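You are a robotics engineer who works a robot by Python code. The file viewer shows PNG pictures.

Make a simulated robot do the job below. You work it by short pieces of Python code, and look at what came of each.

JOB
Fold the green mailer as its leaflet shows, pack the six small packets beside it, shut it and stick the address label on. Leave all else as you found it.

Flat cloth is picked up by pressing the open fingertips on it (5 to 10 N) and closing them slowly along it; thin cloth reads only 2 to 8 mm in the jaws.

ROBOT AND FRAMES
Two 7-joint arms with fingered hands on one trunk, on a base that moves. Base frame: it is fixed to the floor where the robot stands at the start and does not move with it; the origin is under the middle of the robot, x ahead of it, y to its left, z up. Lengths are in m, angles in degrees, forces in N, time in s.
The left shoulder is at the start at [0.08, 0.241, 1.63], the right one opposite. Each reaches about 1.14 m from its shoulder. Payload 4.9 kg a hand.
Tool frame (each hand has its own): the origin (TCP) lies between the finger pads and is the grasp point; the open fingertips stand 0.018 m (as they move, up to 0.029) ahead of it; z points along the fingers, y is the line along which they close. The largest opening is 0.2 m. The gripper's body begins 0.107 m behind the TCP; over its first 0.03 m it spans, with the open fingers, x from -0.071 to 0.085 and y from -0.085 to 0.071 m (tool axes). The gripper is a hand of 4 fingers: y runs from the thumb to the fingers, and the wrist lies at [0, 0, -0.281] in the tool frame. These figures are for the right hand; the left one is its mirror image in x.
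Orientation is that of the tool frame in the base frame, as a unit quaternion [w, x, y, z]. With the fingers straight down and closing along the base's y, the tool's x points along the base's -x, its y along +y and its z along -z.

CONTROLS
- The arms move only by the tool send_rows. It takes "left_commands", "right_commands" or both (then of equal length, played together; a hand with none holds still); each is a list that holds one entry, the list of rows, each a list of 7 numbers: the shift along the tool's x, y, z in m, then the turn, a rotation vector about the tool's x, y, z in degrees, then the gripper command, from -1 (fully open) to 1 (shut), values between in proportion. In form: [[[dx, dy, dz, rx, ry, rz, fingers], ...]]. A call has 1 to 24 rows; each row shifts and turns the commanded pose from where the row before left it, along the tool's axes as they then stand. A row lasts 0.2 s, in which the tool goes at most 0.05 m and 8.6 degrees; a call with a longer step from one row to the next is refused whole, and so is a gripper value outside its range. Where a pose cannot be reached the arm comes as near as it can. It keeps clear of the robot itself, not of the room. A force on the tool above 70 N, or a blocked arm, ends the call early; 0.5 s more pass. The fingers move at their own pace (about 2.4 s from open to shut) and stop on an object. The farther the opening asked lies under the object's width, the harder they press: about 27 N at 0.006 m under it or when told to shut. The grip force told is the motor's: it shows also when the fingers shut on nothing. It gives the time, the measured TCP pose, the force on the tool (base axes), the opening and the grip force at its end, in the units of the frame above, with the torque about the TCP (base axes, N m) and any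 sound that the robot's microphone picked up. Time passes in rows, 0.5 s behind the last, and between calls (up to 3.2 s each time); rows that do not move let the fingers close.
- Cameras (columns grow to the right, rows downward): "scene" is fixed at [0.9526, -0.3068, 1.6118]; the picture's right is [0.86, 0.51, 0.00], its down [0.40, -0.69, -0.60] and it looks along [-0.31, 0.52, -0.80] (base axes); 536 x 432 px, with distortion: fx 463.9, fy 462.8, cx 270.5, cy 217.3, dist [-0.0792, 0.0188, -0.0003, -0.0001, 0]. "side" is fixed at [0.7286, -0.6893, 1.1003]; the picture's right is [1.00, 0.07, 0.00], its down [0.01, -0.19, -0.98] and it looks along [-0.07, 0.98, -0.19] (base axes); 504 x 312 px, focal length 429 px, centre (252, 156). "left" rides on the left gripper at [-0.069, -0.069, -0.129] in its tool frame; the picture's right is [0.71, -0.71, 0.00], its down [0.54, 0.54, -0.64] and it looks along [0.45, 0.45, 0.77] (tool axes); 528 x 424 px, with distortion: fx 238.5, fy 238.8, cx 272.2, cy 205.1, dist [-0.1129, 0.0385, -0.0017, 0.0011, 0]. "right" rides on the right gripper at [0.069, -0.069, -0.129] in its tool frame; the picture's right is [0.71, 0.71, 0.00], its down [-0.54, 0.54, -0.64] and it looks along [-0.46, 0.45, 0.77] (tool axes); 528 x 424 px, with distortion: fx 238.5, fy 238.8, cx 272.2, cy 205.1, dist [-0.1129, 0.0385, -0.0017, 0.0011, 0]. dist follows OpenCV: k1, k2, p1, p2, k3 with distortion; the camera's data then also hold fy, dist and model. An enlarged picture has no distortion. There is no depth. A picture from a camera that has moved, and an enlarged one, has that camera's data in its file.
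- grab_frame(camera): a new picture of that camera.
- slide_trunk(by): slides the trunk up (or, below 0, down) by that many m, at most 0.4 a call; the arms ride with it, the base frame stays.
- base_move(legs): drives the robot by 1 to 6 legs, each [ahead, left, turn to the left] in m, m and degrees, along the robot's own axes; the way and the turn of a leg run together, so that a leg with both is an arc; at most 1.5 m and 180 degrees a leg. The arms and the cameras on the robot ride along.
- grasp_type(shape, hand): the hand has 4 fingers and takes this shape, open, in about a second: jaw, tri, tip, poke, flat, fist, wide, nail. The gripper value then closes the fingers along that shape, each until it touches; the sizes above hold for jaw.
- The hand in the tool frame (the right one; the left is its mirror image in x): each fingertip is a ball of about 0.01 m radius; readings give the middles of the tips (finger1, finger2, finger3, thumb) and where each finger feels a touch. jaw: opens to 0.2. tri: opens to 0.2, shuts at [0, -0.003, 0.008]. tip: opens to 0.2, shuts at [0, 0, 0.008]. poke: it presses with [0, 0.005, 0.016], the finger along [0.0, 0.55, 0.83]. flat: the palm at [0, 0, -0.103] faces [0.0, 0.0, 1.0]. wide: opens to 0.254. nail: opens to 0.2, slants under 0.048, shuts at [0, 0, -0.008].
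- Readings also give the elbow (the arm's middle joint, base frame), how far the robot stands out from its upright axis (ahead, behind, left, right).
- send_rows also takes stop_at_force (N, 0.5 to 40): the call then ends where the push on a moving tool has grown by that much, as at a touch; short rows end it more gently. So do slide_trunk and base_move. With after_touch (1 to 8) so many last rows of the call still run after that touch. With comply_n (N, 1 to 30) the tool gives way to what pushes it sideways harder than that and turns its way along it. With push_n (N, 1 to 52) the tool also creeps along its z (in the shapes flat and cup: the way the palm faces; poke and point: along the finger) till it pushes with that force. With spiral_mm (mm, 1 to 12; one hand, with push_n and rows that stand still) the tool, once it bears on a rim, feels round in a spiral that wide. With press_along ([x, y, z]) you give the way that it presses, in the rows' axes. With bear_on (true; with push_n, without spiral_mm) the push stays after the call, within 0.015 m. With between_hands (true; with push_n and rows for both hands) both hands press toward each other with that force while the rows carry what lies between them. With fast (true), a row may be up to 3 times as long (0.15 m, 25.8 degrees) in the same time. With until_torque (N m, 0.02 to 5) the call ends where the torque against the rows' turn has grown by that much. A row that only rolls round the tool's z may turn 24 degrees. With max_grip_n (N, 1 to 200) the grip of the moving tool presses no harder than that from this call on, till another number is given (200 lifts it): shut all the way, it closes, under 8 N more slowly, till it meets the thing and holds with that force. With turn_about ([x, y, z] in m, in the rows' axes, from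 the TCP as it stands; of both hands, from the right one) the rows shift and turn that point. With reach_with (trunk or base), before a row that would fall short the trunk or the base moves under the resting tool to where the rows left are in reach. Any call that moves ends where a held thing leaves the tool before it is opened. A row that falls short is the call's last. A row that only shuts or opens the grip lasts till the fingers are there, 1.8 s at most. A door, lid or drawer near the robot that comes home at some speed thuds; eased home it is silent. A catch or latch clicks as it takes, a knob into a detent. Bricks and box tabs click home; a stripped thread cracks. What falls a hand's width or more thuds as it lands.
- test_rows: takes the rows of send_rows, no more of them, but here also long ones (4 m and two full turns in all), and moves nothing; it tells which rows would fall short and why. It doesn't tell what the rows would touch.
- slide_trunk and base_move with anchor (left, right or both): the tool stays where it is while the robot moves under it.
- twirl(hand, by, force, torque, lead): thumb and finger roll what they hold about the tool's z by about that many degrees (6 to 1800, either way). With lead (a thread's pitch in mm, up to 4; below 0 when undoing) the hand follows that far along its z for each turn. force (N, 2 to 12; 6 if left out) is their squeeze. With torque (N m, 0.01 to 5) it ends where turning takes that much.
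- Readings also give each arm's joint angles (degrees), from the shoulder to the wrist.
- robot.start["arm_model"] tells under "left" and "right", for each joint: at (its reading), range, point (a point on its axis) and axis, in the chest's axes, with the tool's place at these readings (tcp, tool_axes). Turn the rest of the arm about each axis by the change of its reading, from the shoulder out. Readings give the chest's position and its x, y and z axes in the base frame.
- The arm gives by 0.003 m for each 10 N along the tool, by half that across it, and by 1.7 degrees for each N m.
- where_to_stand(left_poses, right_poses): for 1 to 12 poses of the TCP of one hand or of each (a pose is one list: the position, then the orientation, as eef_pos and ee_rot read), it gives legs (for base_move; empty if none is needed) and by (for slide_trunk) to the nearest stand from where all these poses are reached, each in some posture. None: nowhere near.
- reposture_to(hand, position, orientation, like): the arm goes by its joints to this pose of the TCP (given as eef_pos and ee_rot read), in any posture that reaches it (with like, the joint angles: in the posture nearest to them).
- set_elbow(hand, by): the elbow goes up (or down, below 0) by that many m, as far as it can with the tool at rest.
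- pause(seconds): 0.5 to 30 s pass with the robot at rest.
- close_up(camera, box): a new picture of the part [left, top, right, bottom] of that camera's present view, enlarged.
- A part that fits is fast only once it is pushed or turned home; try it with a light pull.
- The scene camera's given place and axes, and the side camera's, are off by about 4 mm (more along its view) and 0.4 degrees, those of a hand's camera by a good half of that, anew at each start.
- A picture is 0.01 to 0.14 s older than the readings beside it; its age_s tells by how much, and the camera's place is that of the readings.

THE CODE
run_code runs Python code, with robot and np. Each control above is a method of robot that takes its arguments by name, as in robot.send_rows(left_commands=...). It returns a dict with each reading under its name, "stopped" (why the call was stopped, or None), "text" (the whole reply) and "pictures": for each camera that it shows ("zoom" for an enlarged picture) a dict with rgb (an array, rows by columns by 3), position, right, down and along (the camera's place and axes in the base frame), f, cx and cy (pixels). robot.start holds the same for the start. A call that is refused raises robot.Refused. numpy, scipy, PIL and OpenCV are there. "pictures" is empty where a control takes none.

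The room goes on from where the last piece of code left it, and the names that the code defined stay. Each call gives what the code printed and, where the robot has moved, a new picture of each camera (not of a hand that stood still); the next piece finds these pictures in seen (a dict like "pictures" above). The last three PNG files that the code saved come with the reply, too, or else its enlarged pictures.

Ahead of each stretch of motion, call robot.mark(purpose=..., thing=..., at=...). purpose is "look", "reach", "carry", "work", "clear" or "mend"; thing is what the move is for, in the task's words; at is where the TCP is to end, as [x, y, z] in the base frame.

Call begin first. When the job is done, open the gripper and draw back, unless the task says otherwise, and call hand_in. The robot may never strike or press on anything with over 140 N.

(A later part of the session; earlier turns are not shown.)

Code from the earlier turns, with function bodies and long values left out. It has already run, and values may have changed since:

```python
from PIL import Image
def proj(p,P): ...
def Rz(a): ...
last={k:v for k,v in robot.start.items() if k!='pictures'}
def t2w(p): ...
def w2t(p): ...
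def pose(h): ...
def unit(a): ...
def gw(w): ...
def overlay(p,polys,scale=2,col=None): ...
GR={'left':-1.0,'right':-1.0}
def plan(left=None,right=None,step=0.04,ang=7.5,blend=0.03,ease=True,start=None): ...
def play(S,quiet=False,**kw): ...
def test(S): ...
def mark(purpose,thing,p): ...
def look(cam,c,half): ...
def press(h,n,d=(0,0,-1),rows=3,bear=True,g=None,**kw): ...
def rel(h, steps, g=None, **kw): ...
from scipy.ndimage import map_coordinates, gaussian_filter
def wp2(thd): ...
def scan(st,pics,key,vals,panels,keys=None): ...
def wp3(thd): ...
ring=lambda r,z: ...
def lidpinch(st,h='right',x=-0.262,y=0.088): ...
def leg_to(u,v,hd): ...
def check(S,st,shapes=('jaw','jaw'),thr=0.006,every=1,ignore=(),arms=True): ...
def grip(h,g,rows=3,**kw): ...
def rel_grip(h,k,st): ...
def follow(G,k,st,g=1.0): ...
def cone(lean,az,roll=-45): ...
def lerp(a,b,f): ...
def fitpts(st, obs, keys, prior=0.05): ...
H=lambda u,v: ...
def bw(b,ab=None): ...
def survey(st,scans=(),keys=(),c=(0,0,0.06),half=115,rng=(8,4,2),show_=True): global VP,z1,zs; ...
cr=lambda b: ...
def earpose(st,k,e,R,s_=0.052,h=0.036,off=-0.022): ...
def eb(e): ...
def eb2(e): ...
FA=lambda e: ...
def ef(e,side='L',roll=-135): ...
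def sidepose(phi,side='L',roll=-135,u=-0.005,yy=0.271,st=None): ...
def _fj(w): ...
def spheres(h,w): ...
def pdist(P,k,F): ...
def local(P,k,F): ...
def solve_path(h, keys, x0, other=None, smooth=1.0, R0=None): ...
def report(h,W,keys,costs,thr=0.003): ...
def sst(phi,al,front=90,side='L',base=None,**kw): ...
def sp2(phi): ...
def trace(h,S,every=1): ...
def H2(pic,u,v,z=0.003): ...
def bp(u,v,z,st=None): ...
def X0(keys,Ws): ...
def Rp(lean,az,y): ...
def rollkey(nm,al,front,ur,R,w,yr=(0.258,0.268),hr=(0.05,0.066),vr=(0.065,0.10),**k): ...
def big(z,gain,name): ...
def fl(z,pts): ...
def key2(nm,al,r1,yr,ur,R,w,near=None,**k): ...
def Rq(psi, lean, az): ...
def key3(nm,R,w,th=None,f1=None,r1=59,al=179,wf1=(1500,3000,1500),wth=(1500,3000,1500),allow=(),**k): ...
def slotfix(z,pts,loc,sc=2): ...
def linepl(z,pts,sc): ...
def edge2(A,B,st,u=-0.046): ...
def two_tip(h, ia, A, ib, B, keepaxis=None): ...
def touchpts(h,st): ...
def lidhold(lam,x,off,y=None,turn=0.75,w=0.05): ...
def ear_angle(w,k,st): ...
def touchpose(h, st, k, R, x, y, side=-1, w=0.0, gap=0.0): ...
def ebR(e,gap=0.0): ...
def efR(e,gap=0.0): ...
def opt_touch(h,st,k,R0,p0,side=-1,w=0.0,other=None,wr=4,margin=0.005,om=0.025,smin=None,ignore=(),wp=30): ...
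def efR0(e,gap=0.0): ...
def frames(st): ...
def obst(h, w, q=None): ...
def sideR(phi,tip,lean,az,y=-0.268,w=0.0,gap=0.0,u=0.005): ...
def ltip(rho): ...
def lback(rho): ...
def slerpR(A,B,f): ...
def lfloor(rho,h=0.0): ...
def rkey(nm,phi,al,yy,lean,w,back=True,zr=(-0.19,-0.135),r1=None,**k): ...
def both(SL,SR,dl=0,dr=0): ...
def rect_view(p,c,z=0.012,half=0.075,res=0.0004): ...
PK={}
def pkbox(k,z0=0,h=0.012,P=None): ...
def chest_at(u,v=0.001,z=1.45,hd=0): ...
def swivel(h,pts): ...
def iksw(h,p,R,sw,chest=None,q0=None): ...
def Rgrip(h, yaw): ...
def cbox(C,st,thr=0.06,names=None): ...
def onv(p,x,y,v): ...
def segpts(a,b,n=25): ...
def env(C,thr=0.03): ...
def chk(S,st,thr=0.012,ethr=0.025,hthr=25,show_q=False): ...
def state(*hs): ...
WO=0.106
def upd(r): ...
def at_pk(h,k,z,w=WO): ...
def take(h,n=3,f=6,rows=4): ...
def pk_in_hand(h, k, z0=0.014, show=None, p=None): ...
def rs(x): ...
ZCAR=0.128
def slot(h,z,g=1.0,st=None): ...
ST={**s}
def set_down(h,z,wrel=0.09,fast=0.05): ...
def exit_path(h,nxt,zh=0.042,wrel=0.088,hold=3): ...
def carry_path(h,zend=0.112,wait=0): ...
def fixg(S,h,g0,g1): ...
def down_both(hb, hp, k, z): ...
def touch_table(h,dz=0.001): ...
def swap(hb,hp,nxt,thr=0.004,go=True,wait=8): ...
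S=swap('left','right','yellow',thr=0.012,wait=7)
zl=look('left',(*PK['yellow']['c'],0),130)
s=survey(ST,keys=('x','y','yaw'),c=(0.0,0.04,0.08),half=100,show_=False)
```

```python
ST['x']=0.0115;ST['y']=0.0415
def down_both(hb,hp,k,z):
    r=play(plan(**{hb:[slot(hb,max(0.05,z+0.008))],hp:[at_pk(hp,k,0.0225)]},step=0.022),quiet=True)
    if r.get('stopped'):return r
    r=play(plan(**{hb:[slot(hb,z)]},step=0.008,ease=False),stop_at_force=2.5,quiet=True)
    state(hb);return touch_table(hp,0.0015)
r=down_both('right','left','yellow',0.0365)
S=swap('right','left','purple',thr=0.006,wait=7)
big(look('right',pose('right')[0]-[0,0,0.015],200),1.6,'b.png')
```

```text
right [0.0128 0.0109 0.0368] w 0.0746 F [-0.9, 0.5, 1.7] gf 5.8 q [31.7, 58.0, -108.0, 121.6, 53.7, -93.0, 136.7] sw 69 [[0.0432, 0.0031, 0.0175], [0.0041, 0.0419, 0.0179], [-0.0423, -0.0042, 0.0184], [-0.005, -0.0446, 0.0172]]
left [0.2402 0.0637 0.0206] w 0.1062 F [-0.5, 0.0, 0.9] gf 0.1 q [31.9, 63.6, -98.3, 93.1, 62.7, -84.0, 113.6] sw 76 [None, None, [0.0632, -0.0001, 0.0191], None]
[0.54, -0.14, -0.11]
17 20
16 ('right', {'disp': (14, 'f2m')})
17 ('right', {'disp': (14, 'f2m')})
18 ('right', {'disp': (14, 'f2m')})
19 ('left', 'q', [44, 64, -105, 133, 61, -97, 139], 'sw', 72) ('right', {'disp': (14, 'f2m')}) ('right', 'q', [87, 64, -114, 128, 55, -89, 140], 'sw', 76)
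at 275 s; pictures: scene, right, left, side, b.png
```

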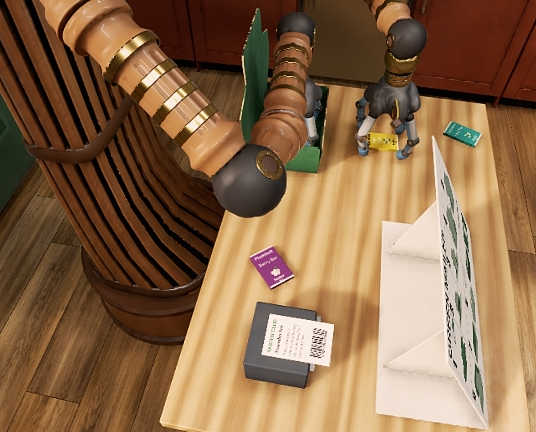

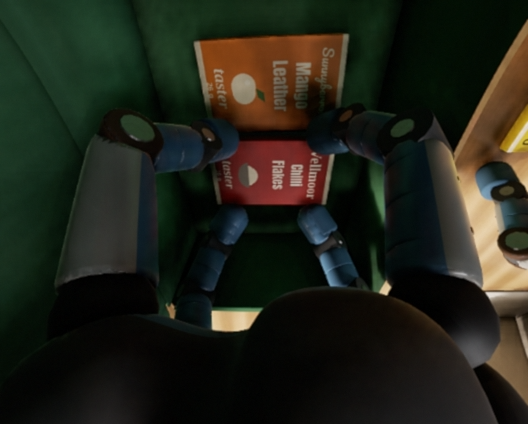

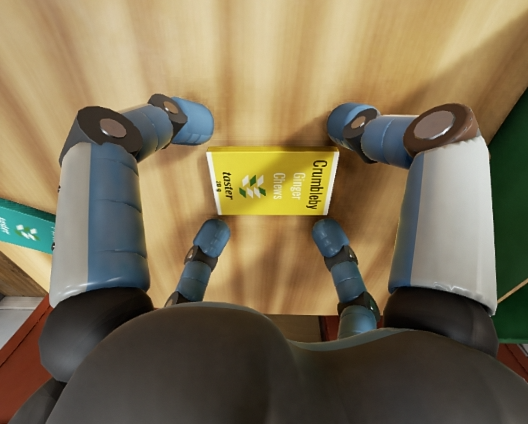

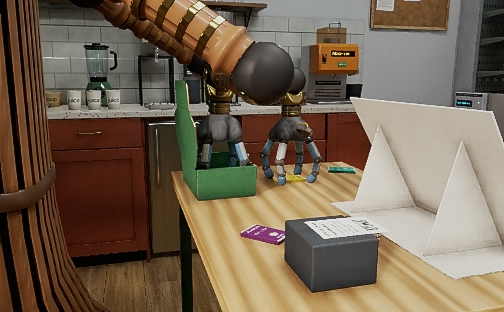

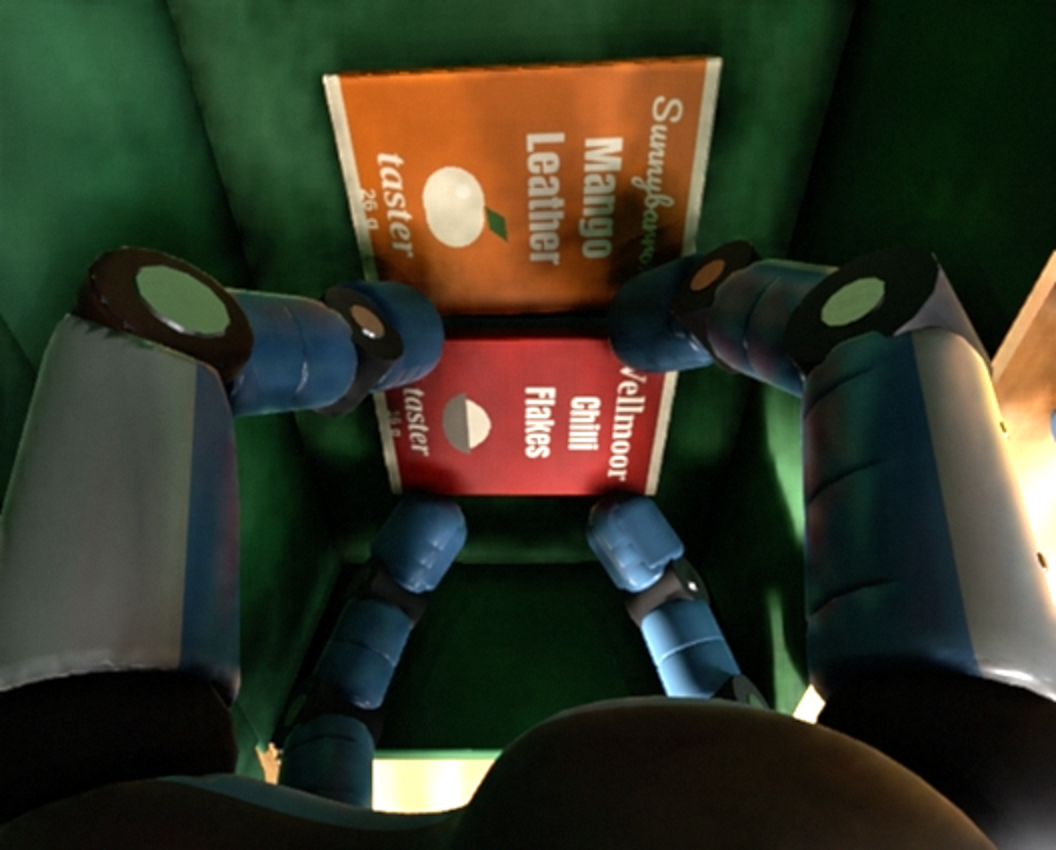

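```python
def sink(S,h,dz,wait=7):
    S[h]=[S[h][0]]+[(a-[0,0,dz],b,c) for a,b,c in S[h][1:wait+1]]+S[h][wait+1:];return S
S=sink(S,'left',0.001)
mark('carry','yellow packet (right hand lets go of the red one and goes to the purple one)',slot('left',0.043)[0])
r=play(S,max_grip_n=6);state()
zr=look('right',(*PK['purple']['c'],0),130)
Image.fromarray(overlay(zr,pkbox('purple',h=0.008),2,col=(255,40,40))).save('a.png')
big(look('left',pose('left')[0]-[0,0,0.04],200),1.3,'b.png')
s=survey(ST,keys=('x','y','yaw'),c=(0.0,0.04,0.08),half=100,show_=False)
```

```text
t 278.0 stopped: stopped in row 13 (left hand): the held thing left the tool; the commanded pose is now the measured one | left joints allow a turn about the tool's z of: [290.0, -70.0] | right joints allow a turn about the tool's z of: [40.0, -340.0] | stopped in row 13 (left hand): the held thing left the tool; the commanded pose is now the measured one
left [0.2143 0.0661 0.0984] w 0.067 F [0.6, -0.3, -0.1] gf 5.9 q [34.7, 67.6, -95.1, 103.6, 66.7, -90.5, 118.3] sw 76 None
right [ 0.0479 -0.2199  0.1113] w 0.1065 F [-0.4, 1.1, -0.3] gf 0.0 q [67.1, 65.0, -106.6, 134.1, 60.4, -95.6, 140.4] sw 74 None
{'x': 11.8, 'y': 41.2, 'yaw': 2.6} n 643 med 0.71
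at 280 s; pictures: scene, right, left, side, a.png, b.png
```

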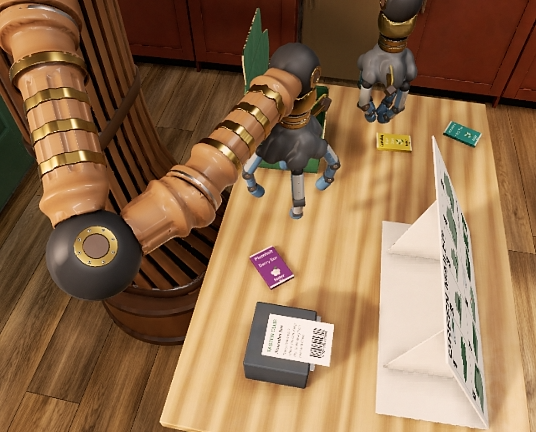

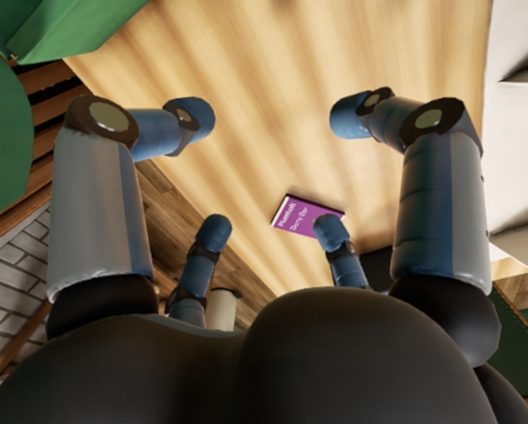

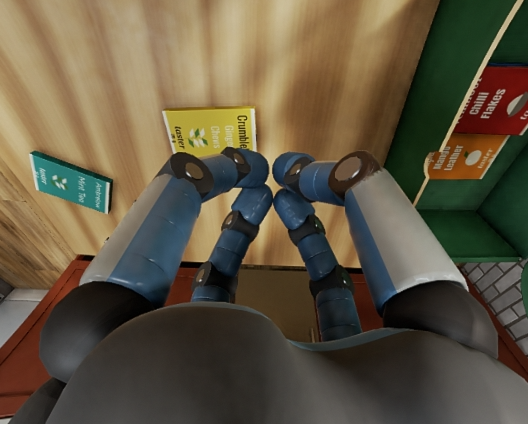

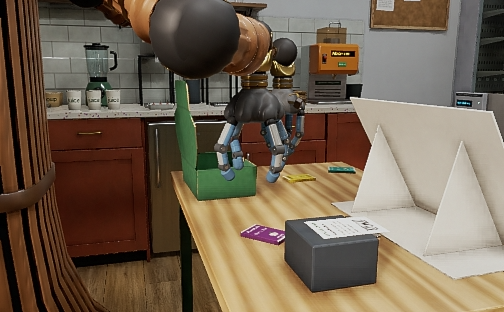

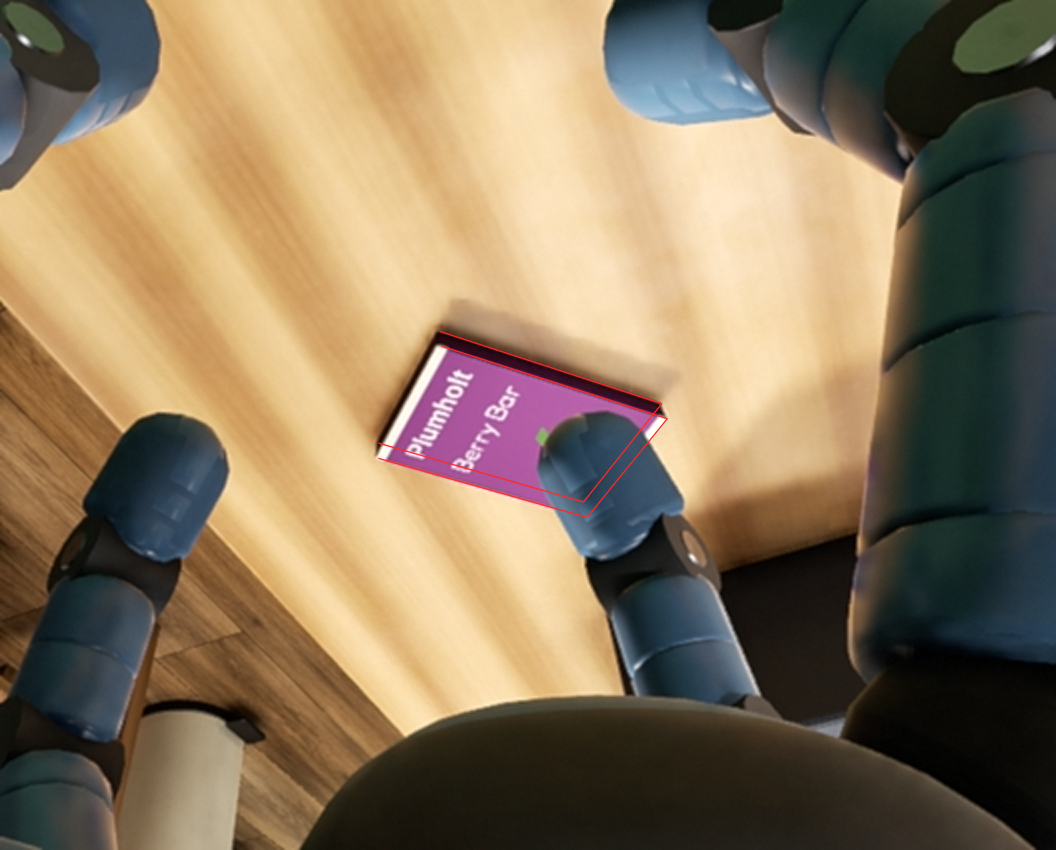

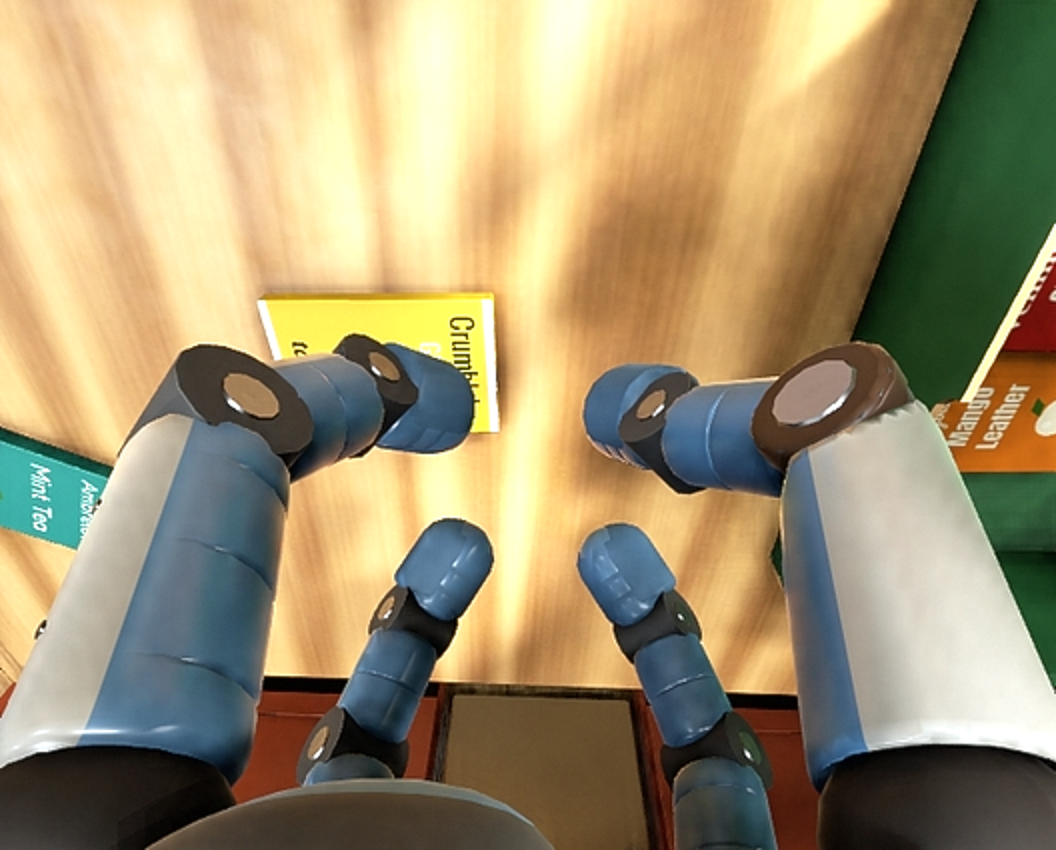

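```python
def refit_pk(k,pics,z=0.0085,verbose=True):
    P=PK[k];x=np.array([P['c'][0]*1000,P['c'][1]*1000,P['yaw']]);t=np.linspace(-1,1,25);L,W=0.0436,0.0277
    E=np.concatenate([np.c_[t*L,0*t+W],np.c_[t*L,0*t-W],np.c_[0*t+L,t*W],np.c_[0*t-L,t*W]])
    GM=[]
    for p in pics:
        f=gaussian_filter(p['rgb'].astype(np.float32),(1.2,1.2,0));GM.append(np.minimum(np.sqrt(sum(g**2 for c in range(3) for g in np.gradient(f[...,c]))),25))
    def sc(x):
        Q=np.c_[E,np.full(len(E),z)]@Rz(np.radians(x[2])).T+[x[0]/1000,x[1]/1000,0];s_=0
        for p,G in zip(pics,GM):
            uv=proj(p,t2w(Q));s_+=map_coordinates(G,[uv[:,1],uv[:,0]],order=1,mode='constant').mean()
        return s_
    return x,sc
zy=look('scene',(0.272,0.063,0.01),45);im=rect_view(zy,(0.272,0.063),z=0.008,res=0.0002);Image.fromarray(im).save('a.png');state('left')
```

```text
left [0.2143 0.0661 0.0984] w 0.067 F [0.6, -0.3, -0.1] gf 5.9 q [34.7, 67.6, -95.1, 103.6, 66.7, -90.5, 118.3] sw 76 None
at 280 s; pictures: a.png
```

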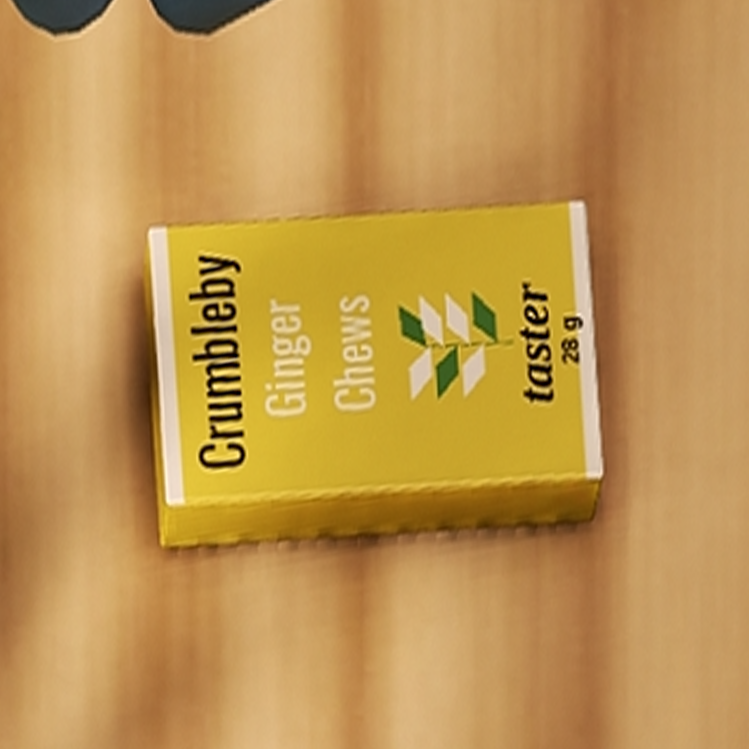

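```python
PK['yellow']['c']=np.array([0.2721,0.0673]);PK['yellow']['yaw']=3.5
Ty=at_pk('left','yellow',0.0225);Tp=at_pk('right','purple',0.0225)
pL,RL=pose('left')
SL=plan(left=[(Ty[0]+[-0.004,0,0.035],Ty[1],Ty[2]),Ty],step=0.013,blend=0.01,start={'left':(pL,RL,Ty[2])})
SR=plan(right=[(Tp[0]+[0.002,0.012,0.05],Tp[1],Tp[2]),Tp],step=0.025,blend=0.015)
S=both(SL,SR);print(len(SL['left']),len(SR['right']));chk(S,ST,thr=0.012)
mark('mend','yellow packet (grip it anew)',Ty[0])
r=play(S);state()
zl=look('left',(*PK['yellow']['c'],0),130)
Image.fromarray(overlay(zl,pkbox('yellow',h=0.008),2,col=(255,40,40))).save('a.png')
zr=look('right',(*PK['purple']['c'],0),130)
Image.fromarray(overlay(zr,pkbox('purple',h=0.008),2,col=(255,40,40))).save('b.png')
print(pose('left')[1][:,2],pose('right')[1][:,2],last['left_fingertips'])
```

```text
10 10
7 ('right', {'disp': (24, 'f2m')})
8 ('right', {'disp': (13, 'f2p')})
9 ('left', 'q', [30, 64, -96, 87, 65, -83, 109], 'sw', 77) ('right', {'disp': (8, 'f2p')}) ('right', 'q', [87, 63, -116, 126, 53, -87, 140], 'sw', 77)
t 283.0 stopped: None | left joints allow a turn about the tool's z of: [280.0, -90.0] | right joints allow a turn about the tool's z of: [60.0, -340.0]
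left [0.2713 0.0673 0.0238] w 0.1061 F [0.3, 0.6, -0.3] gf 0.0 q [30.2, 64.5, -96.4, 88.0, 64.2, -83.2, 109.3] sw 77 None
right [ 0.0297 -0.3544  0.0226] w 0.1065 F [-0.5, -0.1, -0.4] gf 0.0 q [87.6, 63.2, -116.6, 126.7, 53.0, -86.9, 140.1] sw 77 None
[ 0.0017 -0.001  -1.    ] [ 0.0008  0.0039 -1.    ] [[-0.0623, 0.0005, 0.008], [0.0001, 0.0614, 0.0082], [0.0615, 0.001, 0.0076], [-0.0002, -0.0632, 0.0081]]
at 283 s; pictures: scene, right, left, side, a.png, b.png
```

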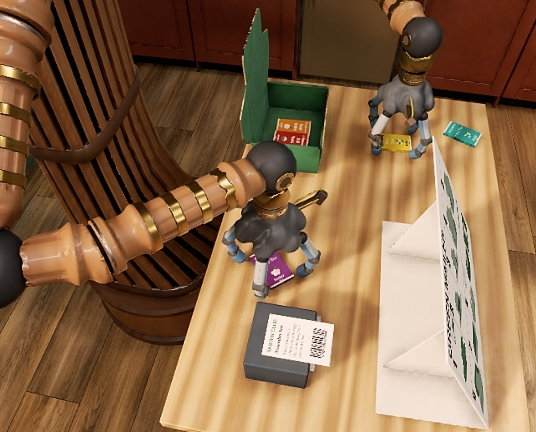

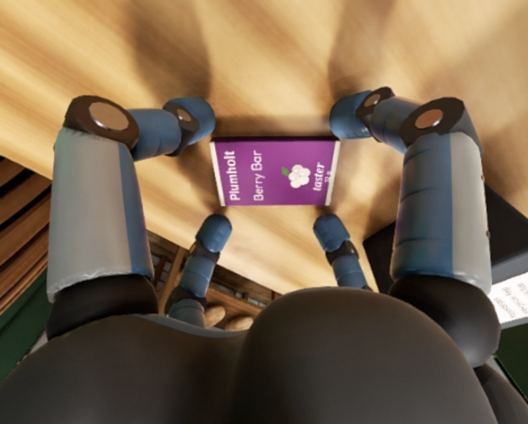

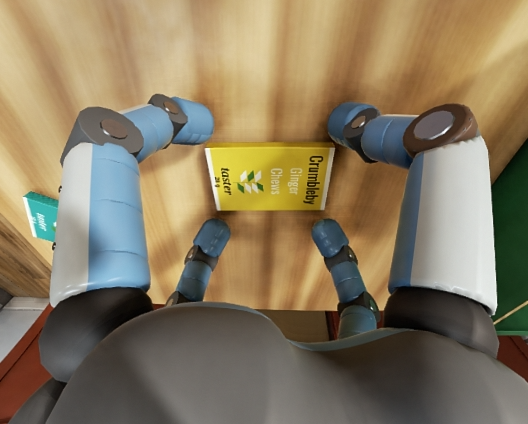

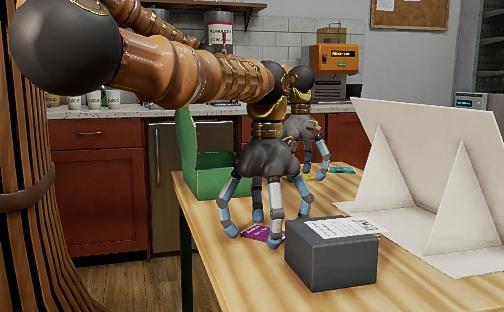

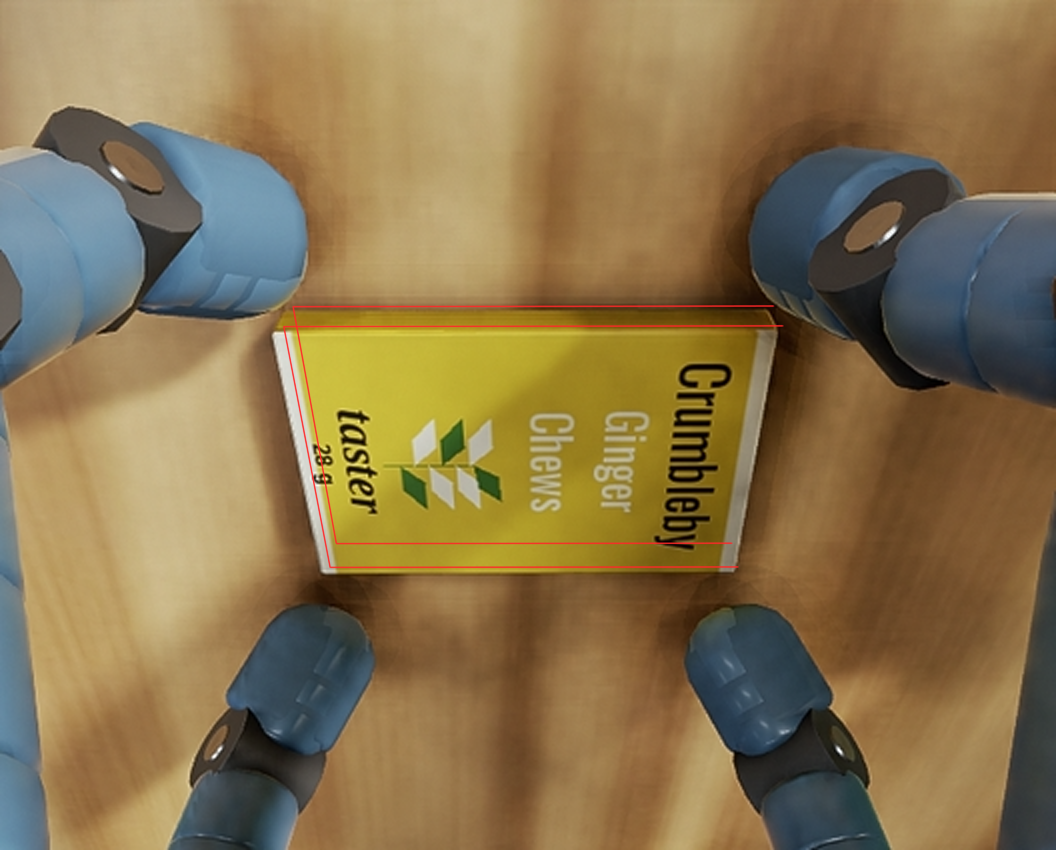

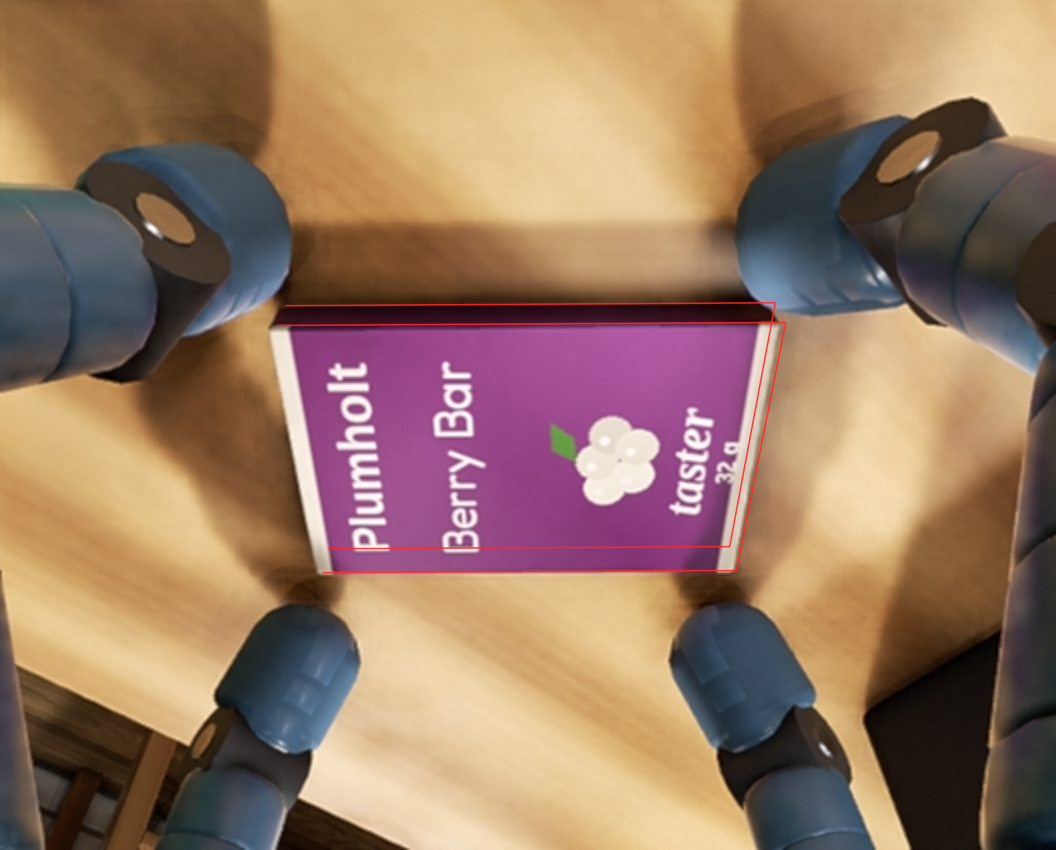

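```python
def take(h,dz=0.002,n=4,f=6.5,rows=5):
    g=GR[h]
    r=upd(robot.send_rows(**{h+'_commands':[[[0,0,dz,0,0,0,g]]+[[0,0,0,0,0,0,g]]*2+[[0,0,0,0,0,0,1]]*rows]},push_n=n,max_grip_n=f));GR[h]=1.0;state(h);print(last[h+'_fingertips']);return r
def slow_lift(h):
    r=rel(h,[(0,0,0.002),(0,0,0.002),(0,0,0.002),(0,0,0.003),(0,0,0.005)]);state(h);print(last[h+'_fingertips']);return r
r=take('left',0.003)
r=slow_lift('left')
big(look('left',pose('left')[0]-[0,0,0.015],130),1,'a.png');big(look('side',(*PK['yellow']['c'],0.02),35),1,'b.png')
```

```text
left [0.2695 0.0666 0.0193] w 0.0786 F [-0.4, -0.8, 5.2] gf 6.7 q [30.1, 64.0, -96.5, 87.6, 63.8, -82.9, 109.1] sw 77 [[-0.0437, 0.0039, 0.0098], [-0.0034, 0.0436, 0.01], [0.0481, -0.004, 0.011], [0.0055, -0.0423, 0.011]]
[[-0.049, -0.0004, 0.0069], [0.0019, 0.0496, 0.008], [0.0526, 0.0003, 0.0085], [0.0001, -0.0469, 0.0076]]
t 286.8 stopped: None | left_touch: [[-0.0431, 0.003, 0.0175], [-0.003, 0.0427, 0.0171], [0.044, -0.0038, 0.0171], [0.0056, -0.0438, 0.0168]] | left joints allow a turn about the tool's z of: [280.0, -90.0]
left [0.2713 0.0689 0.0315] w 0.0741 F [-0.2, 1.1, -0.6] gf 6.5 q [30.4, 64.6, -95.7, 88.7, 64.2, -84.0, 109.4] sw 76 [[-0.0431, 0.003, 0.0175], [-0.003, 0.0427, 0.0171], [0.044, -0.0038, 0.0171], [0.0056, -0.0438, 0.0168]]
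[[-0.0451, -0.002, 0.0062], [0.0033, 0.044, 0.0069], [0.045, 0.002, 0.0067], [-0.0002, -0.042, 0.0068]]
at 287 s; pictures: scene, left, side, a.png, b.png
```

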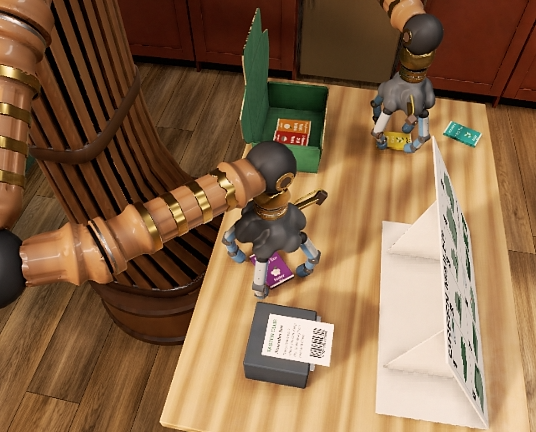

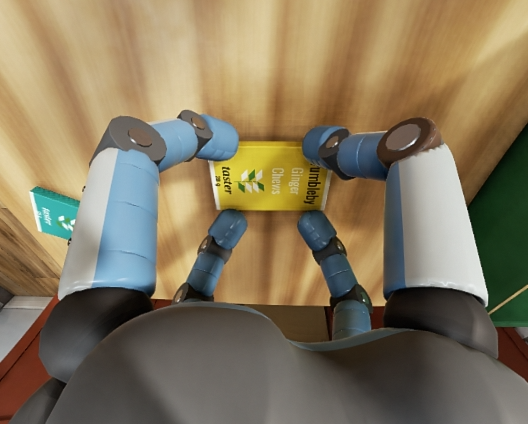

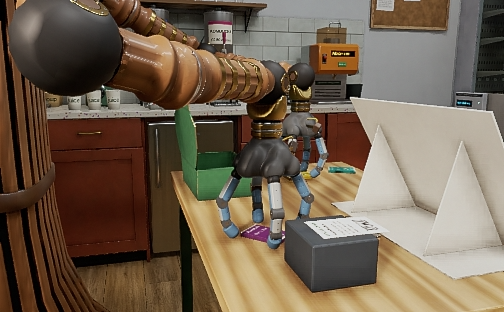

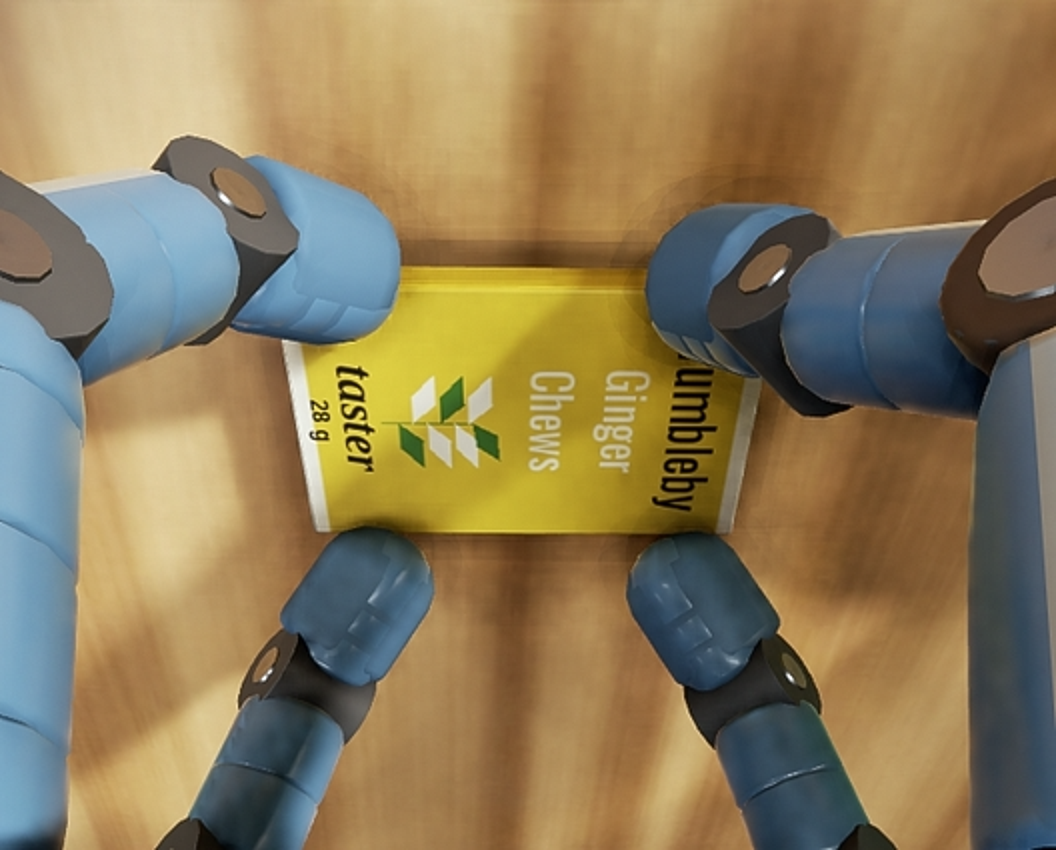

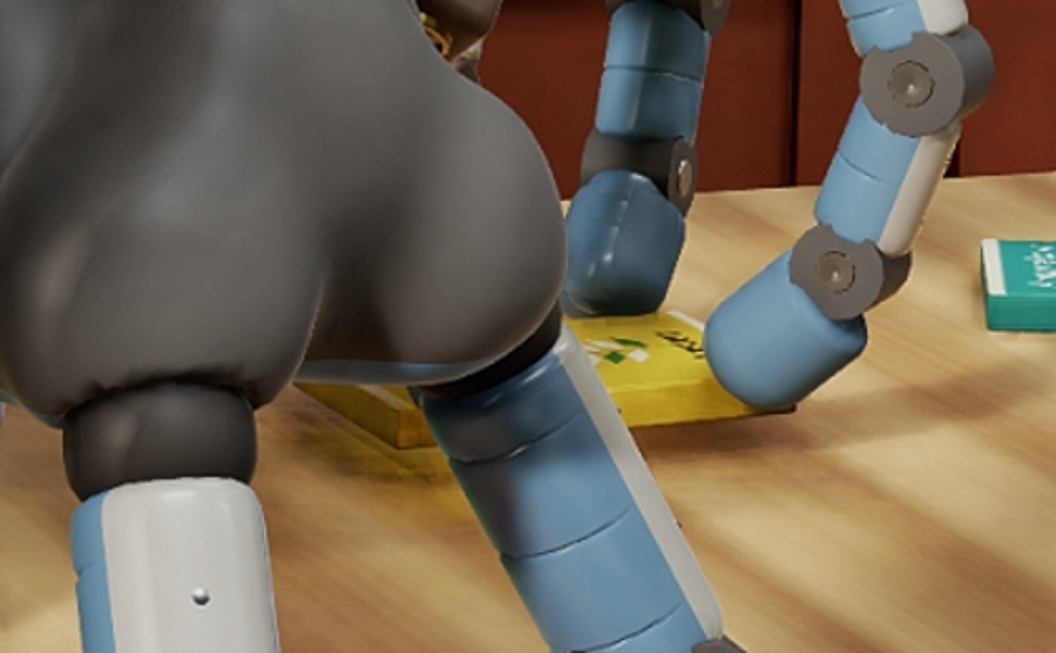

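```python
def carry2(h,zend,wait=0,step=0.026):
    p,R=pose(h);T=slot(h,ZCAR);d=T[0]-p;d[2]=0;e=unit(d)
    a=np.array([p[0],p[1],0])+e*0.06+[0,0,ZCAR-0.008]
    if h=='right' and p[1]<-0.25:a=np.array([p[0]+0.005,p[1]+0.06,ZCAR-0.012])
    W=[(p+[0,0,0.012],R,1.0),(a,slerpR(R,T[1],0.2),1.0)]
    if h=='right':W+=[(np.array([0.035,-0.10,ZCAR]),slerpR(R,T[1],0.8),1.0)]
    W+=[(T[0]+[0.005,0,0.004],T[1],1.0),slot(h,0.10),slot(h,zend)]
    S=plan(**{h:W},step=step,ang=6,blend=0.02,start={h:(p,R,1.0)})
    S[h]=[S[h][0]]*(wait+1)+S[h][1:];return S
def asheld(S):return {h:[(a,b,(gw(0.076) if c==1 else c)) for a,b,c in v] for h,v in S.items()}
S=carry2('left',0.054);print(len(S['left']));chk(asheld(S),ST,thr=0.009)
mark('carry','yellow packet',slot('left',0.043)[0])
r=play(S);state('left')
if not r.get('stopped'):
    r=play(plan(left=[slot('left',0.043)],step=0.008,ease=False),stop_at_force=2.5,quiet=True);state('left')
    mark('reach','purple packet',at_pk('right','purple',0.02)[0])
    r=take('right',0.002);r=slow_lift('right')
big(look('left',pose('left')[0]-[0,0,0.015],200),1.3,'a.png');big(look('right',pose('right')[0]-[0,0,0.015],130),1,'b.png')
```

```text
17
16 ('left', 'q', [46, 61, -112, 129, 54, -93, 135], 'sw', 72)
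t 291.2 stopped: None | left_touch: [[-0.0434, 0.0022, 0.017], [-0.0033, 0.0415, 0.0174], [0.0437, -0.0042, 0.017], [0.0053, -0.044, 0.0175]] | left joints allow a turn about the tool's z of: [340.0, -60.0]
left [0.0088 0.0694 0.054 ] w 0.074 F [0.1, 0.7, -0.6] gf 6.6 q [45.0, 60.8, -112.0, 129.0, 54.2, -93.0, 136.4] sw 72 [[-0.0434, 0.0022, 0.017], [-0.0033, 0.0415, 0.0174], [0.0437, -0.0042, 0.017], [0.0053, -0.044, 0.0175]]
left [0.0105 0.0726 0.0426] w 0.074 F [0.9, -0.7, -0.7] gf 6.6 q [45.5, 60.4, -113.3, 128.3, 52.7, -92.2, 136.0] sw 72 [[-0.0427, 0.0018, 0.0168], [-0.0039, 0.0401, 0.0168], [0.044, -0.0042, 0.0169], [0.0052, -0.0441, 0.0176]]
right [ 0.0308 -0.3556  0.0189] w 0.0796 F [0.0, -0.2, 4.5] gf 6.5 q [87.6, 62.9, -116.8, 126.3, 52.7, -86.6, 139.9] sw 77 [[0.0422, 0.0036, 0.0104], [0.003, 0.0451, 0.0102], [-0.0455, -0.0028, 0.0106], [-0.0052, -0.0432, 0.0109]]
[[0.0473, -0.0015, 0.0072], [-0.0009, 0.0493, 0.0068], [-0.0501, 0.0014, 0.0066], [0.0004, -0.047, 0.0091]]
t 296.1 stopped: None | left_touch: [[-0.0439, 0.0021, 0.0169], [-0.0028, 0.0407, 0.0165], [0.044, -0.0041, 0.0167], [0.0051, -0.0435, 0.0183]] | right_touch: [[0.0426, 0.0027, 0.0184], [0.0026, 0.0436, 0.0183], [-0.0431, -0.0052, 0.0185], [-0.0052, -0.0446, 0.0173]] | right joints allow a turn about the tool's z of: [60.0, -340.0]
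right [ 0.0295 -0.3557  0.033 ] w 0.0747 F [0.4, 0.5, 0.4] gf 6.7 q [87.7, 63.3, -115.6, 127.6, 53.7, -87.8, 140.3] sw 76 [[0.0426, 0.0027, 0.0184], [0.0026, 0.0436, 0.0183], [-0.0431, -0.0052, 0.0185], [-0.0052, -0.0446, 0.0173]]
[[0.0428, -0.002, 0.0072], [-0.0024, 0.0461, 0.0073], [-0.0451, 0.0005, 0.0071], [-0.0003, -0.0442, 0.0068]]
at 296 s; pictures: scene, right, left, side, a.png, b.png
```

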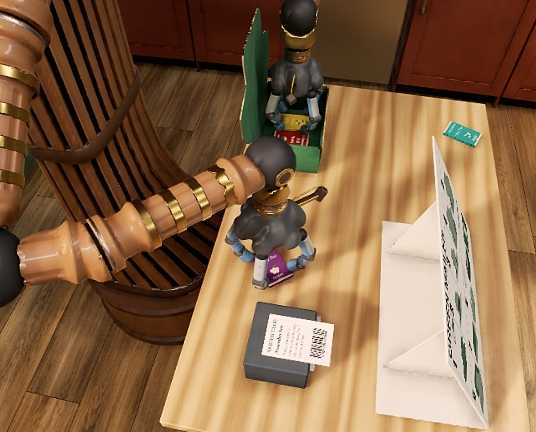

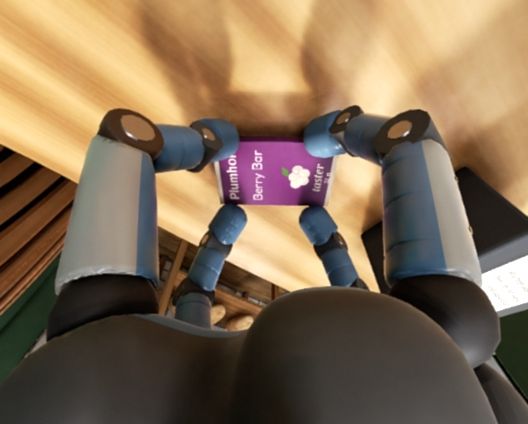

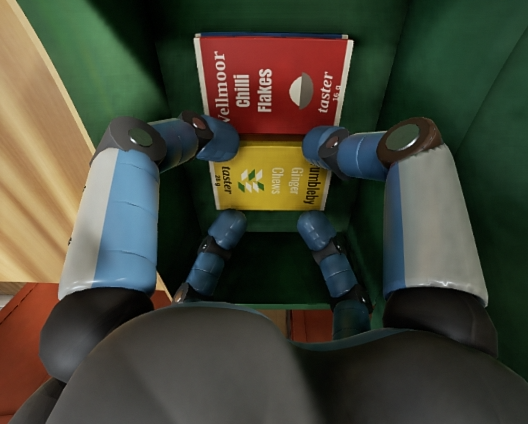

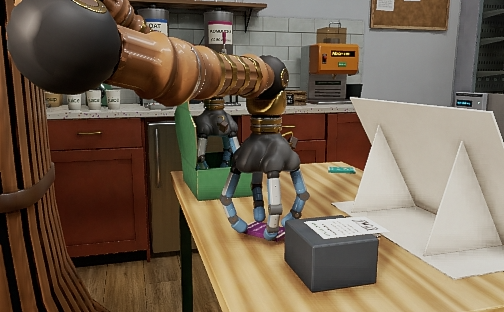

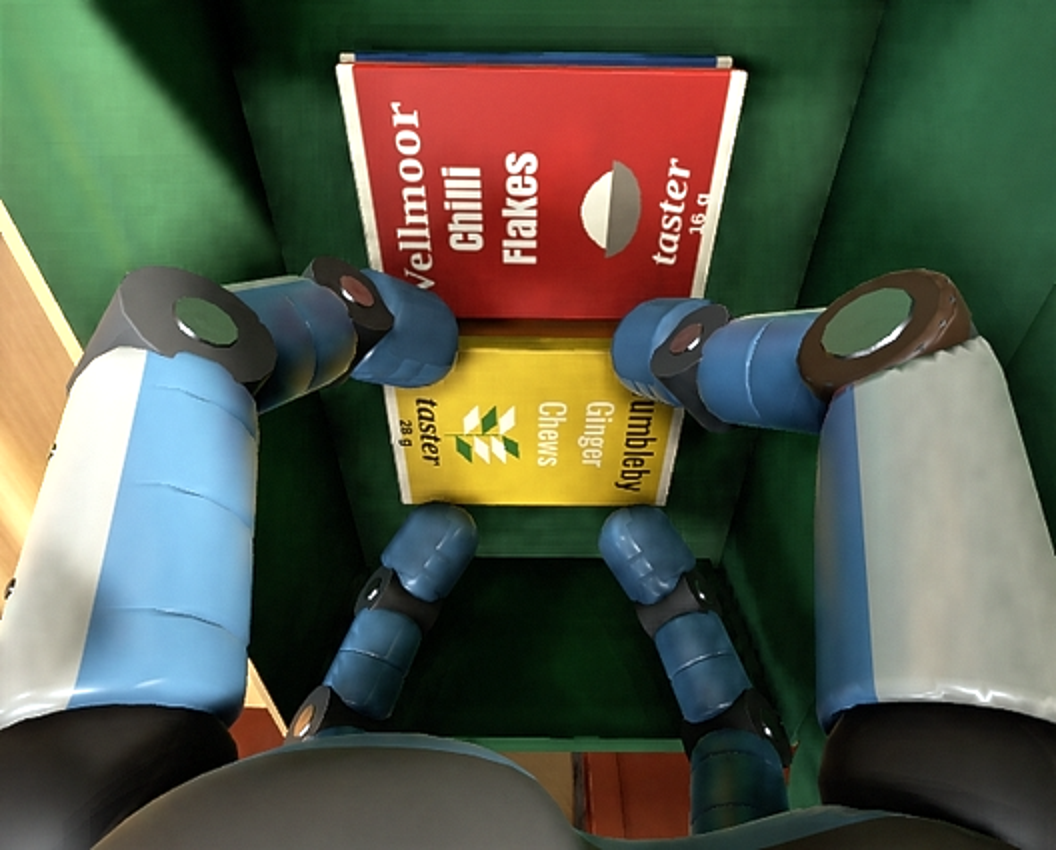

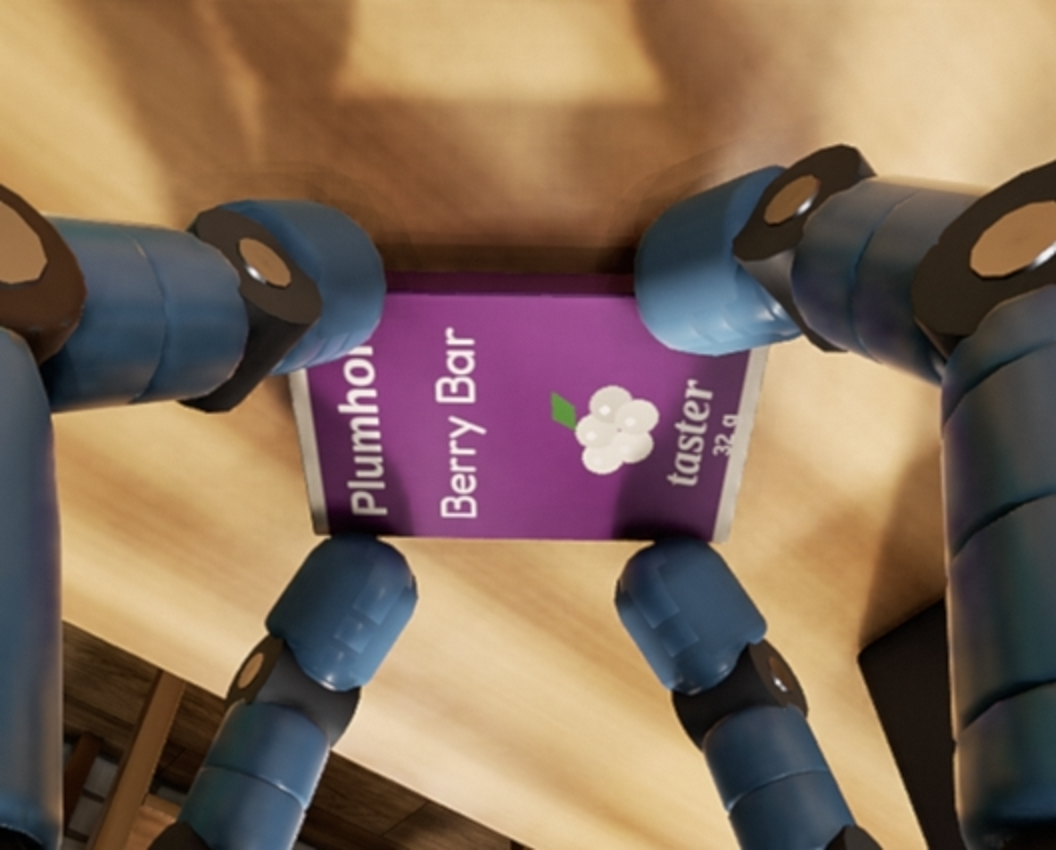

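```python
SL=fixg(exit_path('left','teal'),'left',gw(0.09),gw(WO));SR=carry2('right',0.056,wait=1)
S=both(SL,SR);print(len(SL['left']),len(SR['right']));chk(asheld(S),ST,thr=0.006,hthr=45);r=test({'left':SL['left']})
```

```text
19 22
0 ('right', {'disp': (15, 'f2p')})
1 ('right', {'disp': (15, 'f2p')})
2 ('right', {'disp': (23, 'f2p')})
21 ('left', 'q', [14, 71, -90, 43, 77, -77, 51], 'sw', 83) ('right', 'q', [31, 59, -106, 122, 55, -95, 136], 'sw', 69)
every row is in reach
left fingertips at the last pose, as now bent (base frame): [[0.964, 0.691, 0.818], [0.969, 0.756, 0.817], [0.909, 0.762, 0.818], [0.905, 0.699, 0.817]]
at 296 s; pictures: scene, side
```

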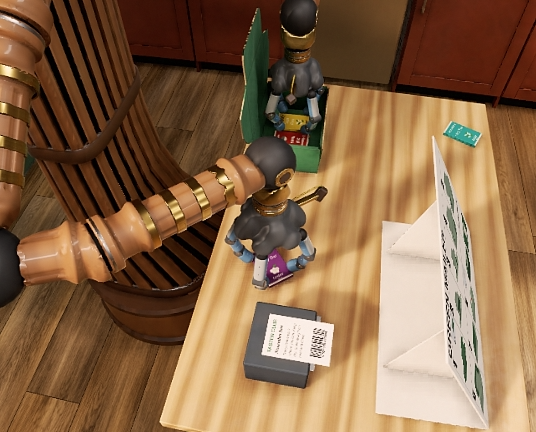

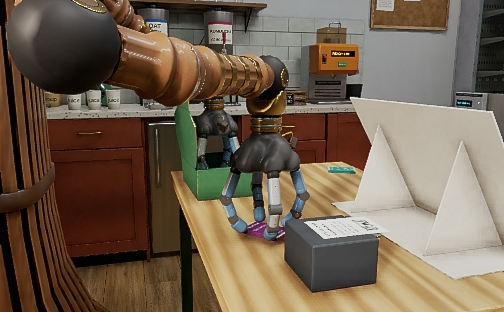

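```python
mark('carry','purple packet (left hand lets go of the yellow one and goes to the teal one)',slot('right',0.045)[0])
r=play(S);state();print(w2t(last['chest position']))
if not r.get('stopped'):
    r=play(plan(right=[slot('right',0.0448)],step=0.008,ease=False),stop_at_force=2.5,quiet=True);state('right')
zl=look('left',(*PK['teal']['c'],0),130)
Image.fromarray(overlay(zl,pkbox('teal',h=0.008),2,col=(255,40,40))).save('a.png')
big(look('right',pose('right')[0]-[0,0,0.015],200),1.6,'b.png')
```

```text
t 301.9 stopped: None | right_touch: [[0.0421, 0.003, 0.0182], [0.0026, 0.0438, 0.0176], [-0.0428, -0.004, 0.0172], [-0.0056, -0.047, 0.0179]] | left joints allow a turn about the tool's z of: [220.0, -120.0] | right joints allow a turn about the tool's z of: [50.0, -340.0]
left [0.4535 0.1337 0.0445] w 0.1055 F [0.1, -1.1, -0.4] gf 0.0 q [15.7, 71.7, -90.0, 46.5, 76.5, -77.1, 53.2] sw 83 None
right [0.0117 0.0104 0.0536] w 0.0744 F [0.3, 0.3, -0.3] gf 6.4 q [31.3, 58.6, -106.5, 123.0, 54.9, -94.9, 137.4] sw 69 [[0.0421, 0.003, 0.0182], [0.0026, 0.0438, 0.0176], [-0.0428, -0.004, 0.0172], [-0.0056, -0.047, 0.0179]]
[-0.4058  0.0003  0.5701]
t 303.2 stopped: stopped in row 2 (right hand): the force on the tool changed by as much as was asked; the commanded pose now lies on the row's line, as far along as the tool got | right_touch: [[0.0425, 0.0028, 0.0174], [0.0026, 0.0439, 0.0187], [-0.0431, -0.0029, 0.0173], [-0.0045, -0.0454, 0.0176]] | right joints allow a turn about the tool's z of: [60.0, -340.0] | stopped in row 2 (right hand): the force on the tool changed by as much as was asked; the commanded pose now lies on the row's line, as far along as the tool got
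right [0.0131 0.0113 0.0444] w 0.0744 F [0.3, -0.3, 1.6] gf 6.3 q [31.8, 58.1, -107.1, 122.4, 54.2, -93.9, 136.6] sw 69 [[0.0425, 0.0028, 0.0174], [0.0026, 0.0439, 0.0187], [-0.0431, -0.0029, 0.0173], [-0.0045, -0.0454, 0.0176]]
at 303 s; pictures: scene, right, left, side, a.png, b.png
```

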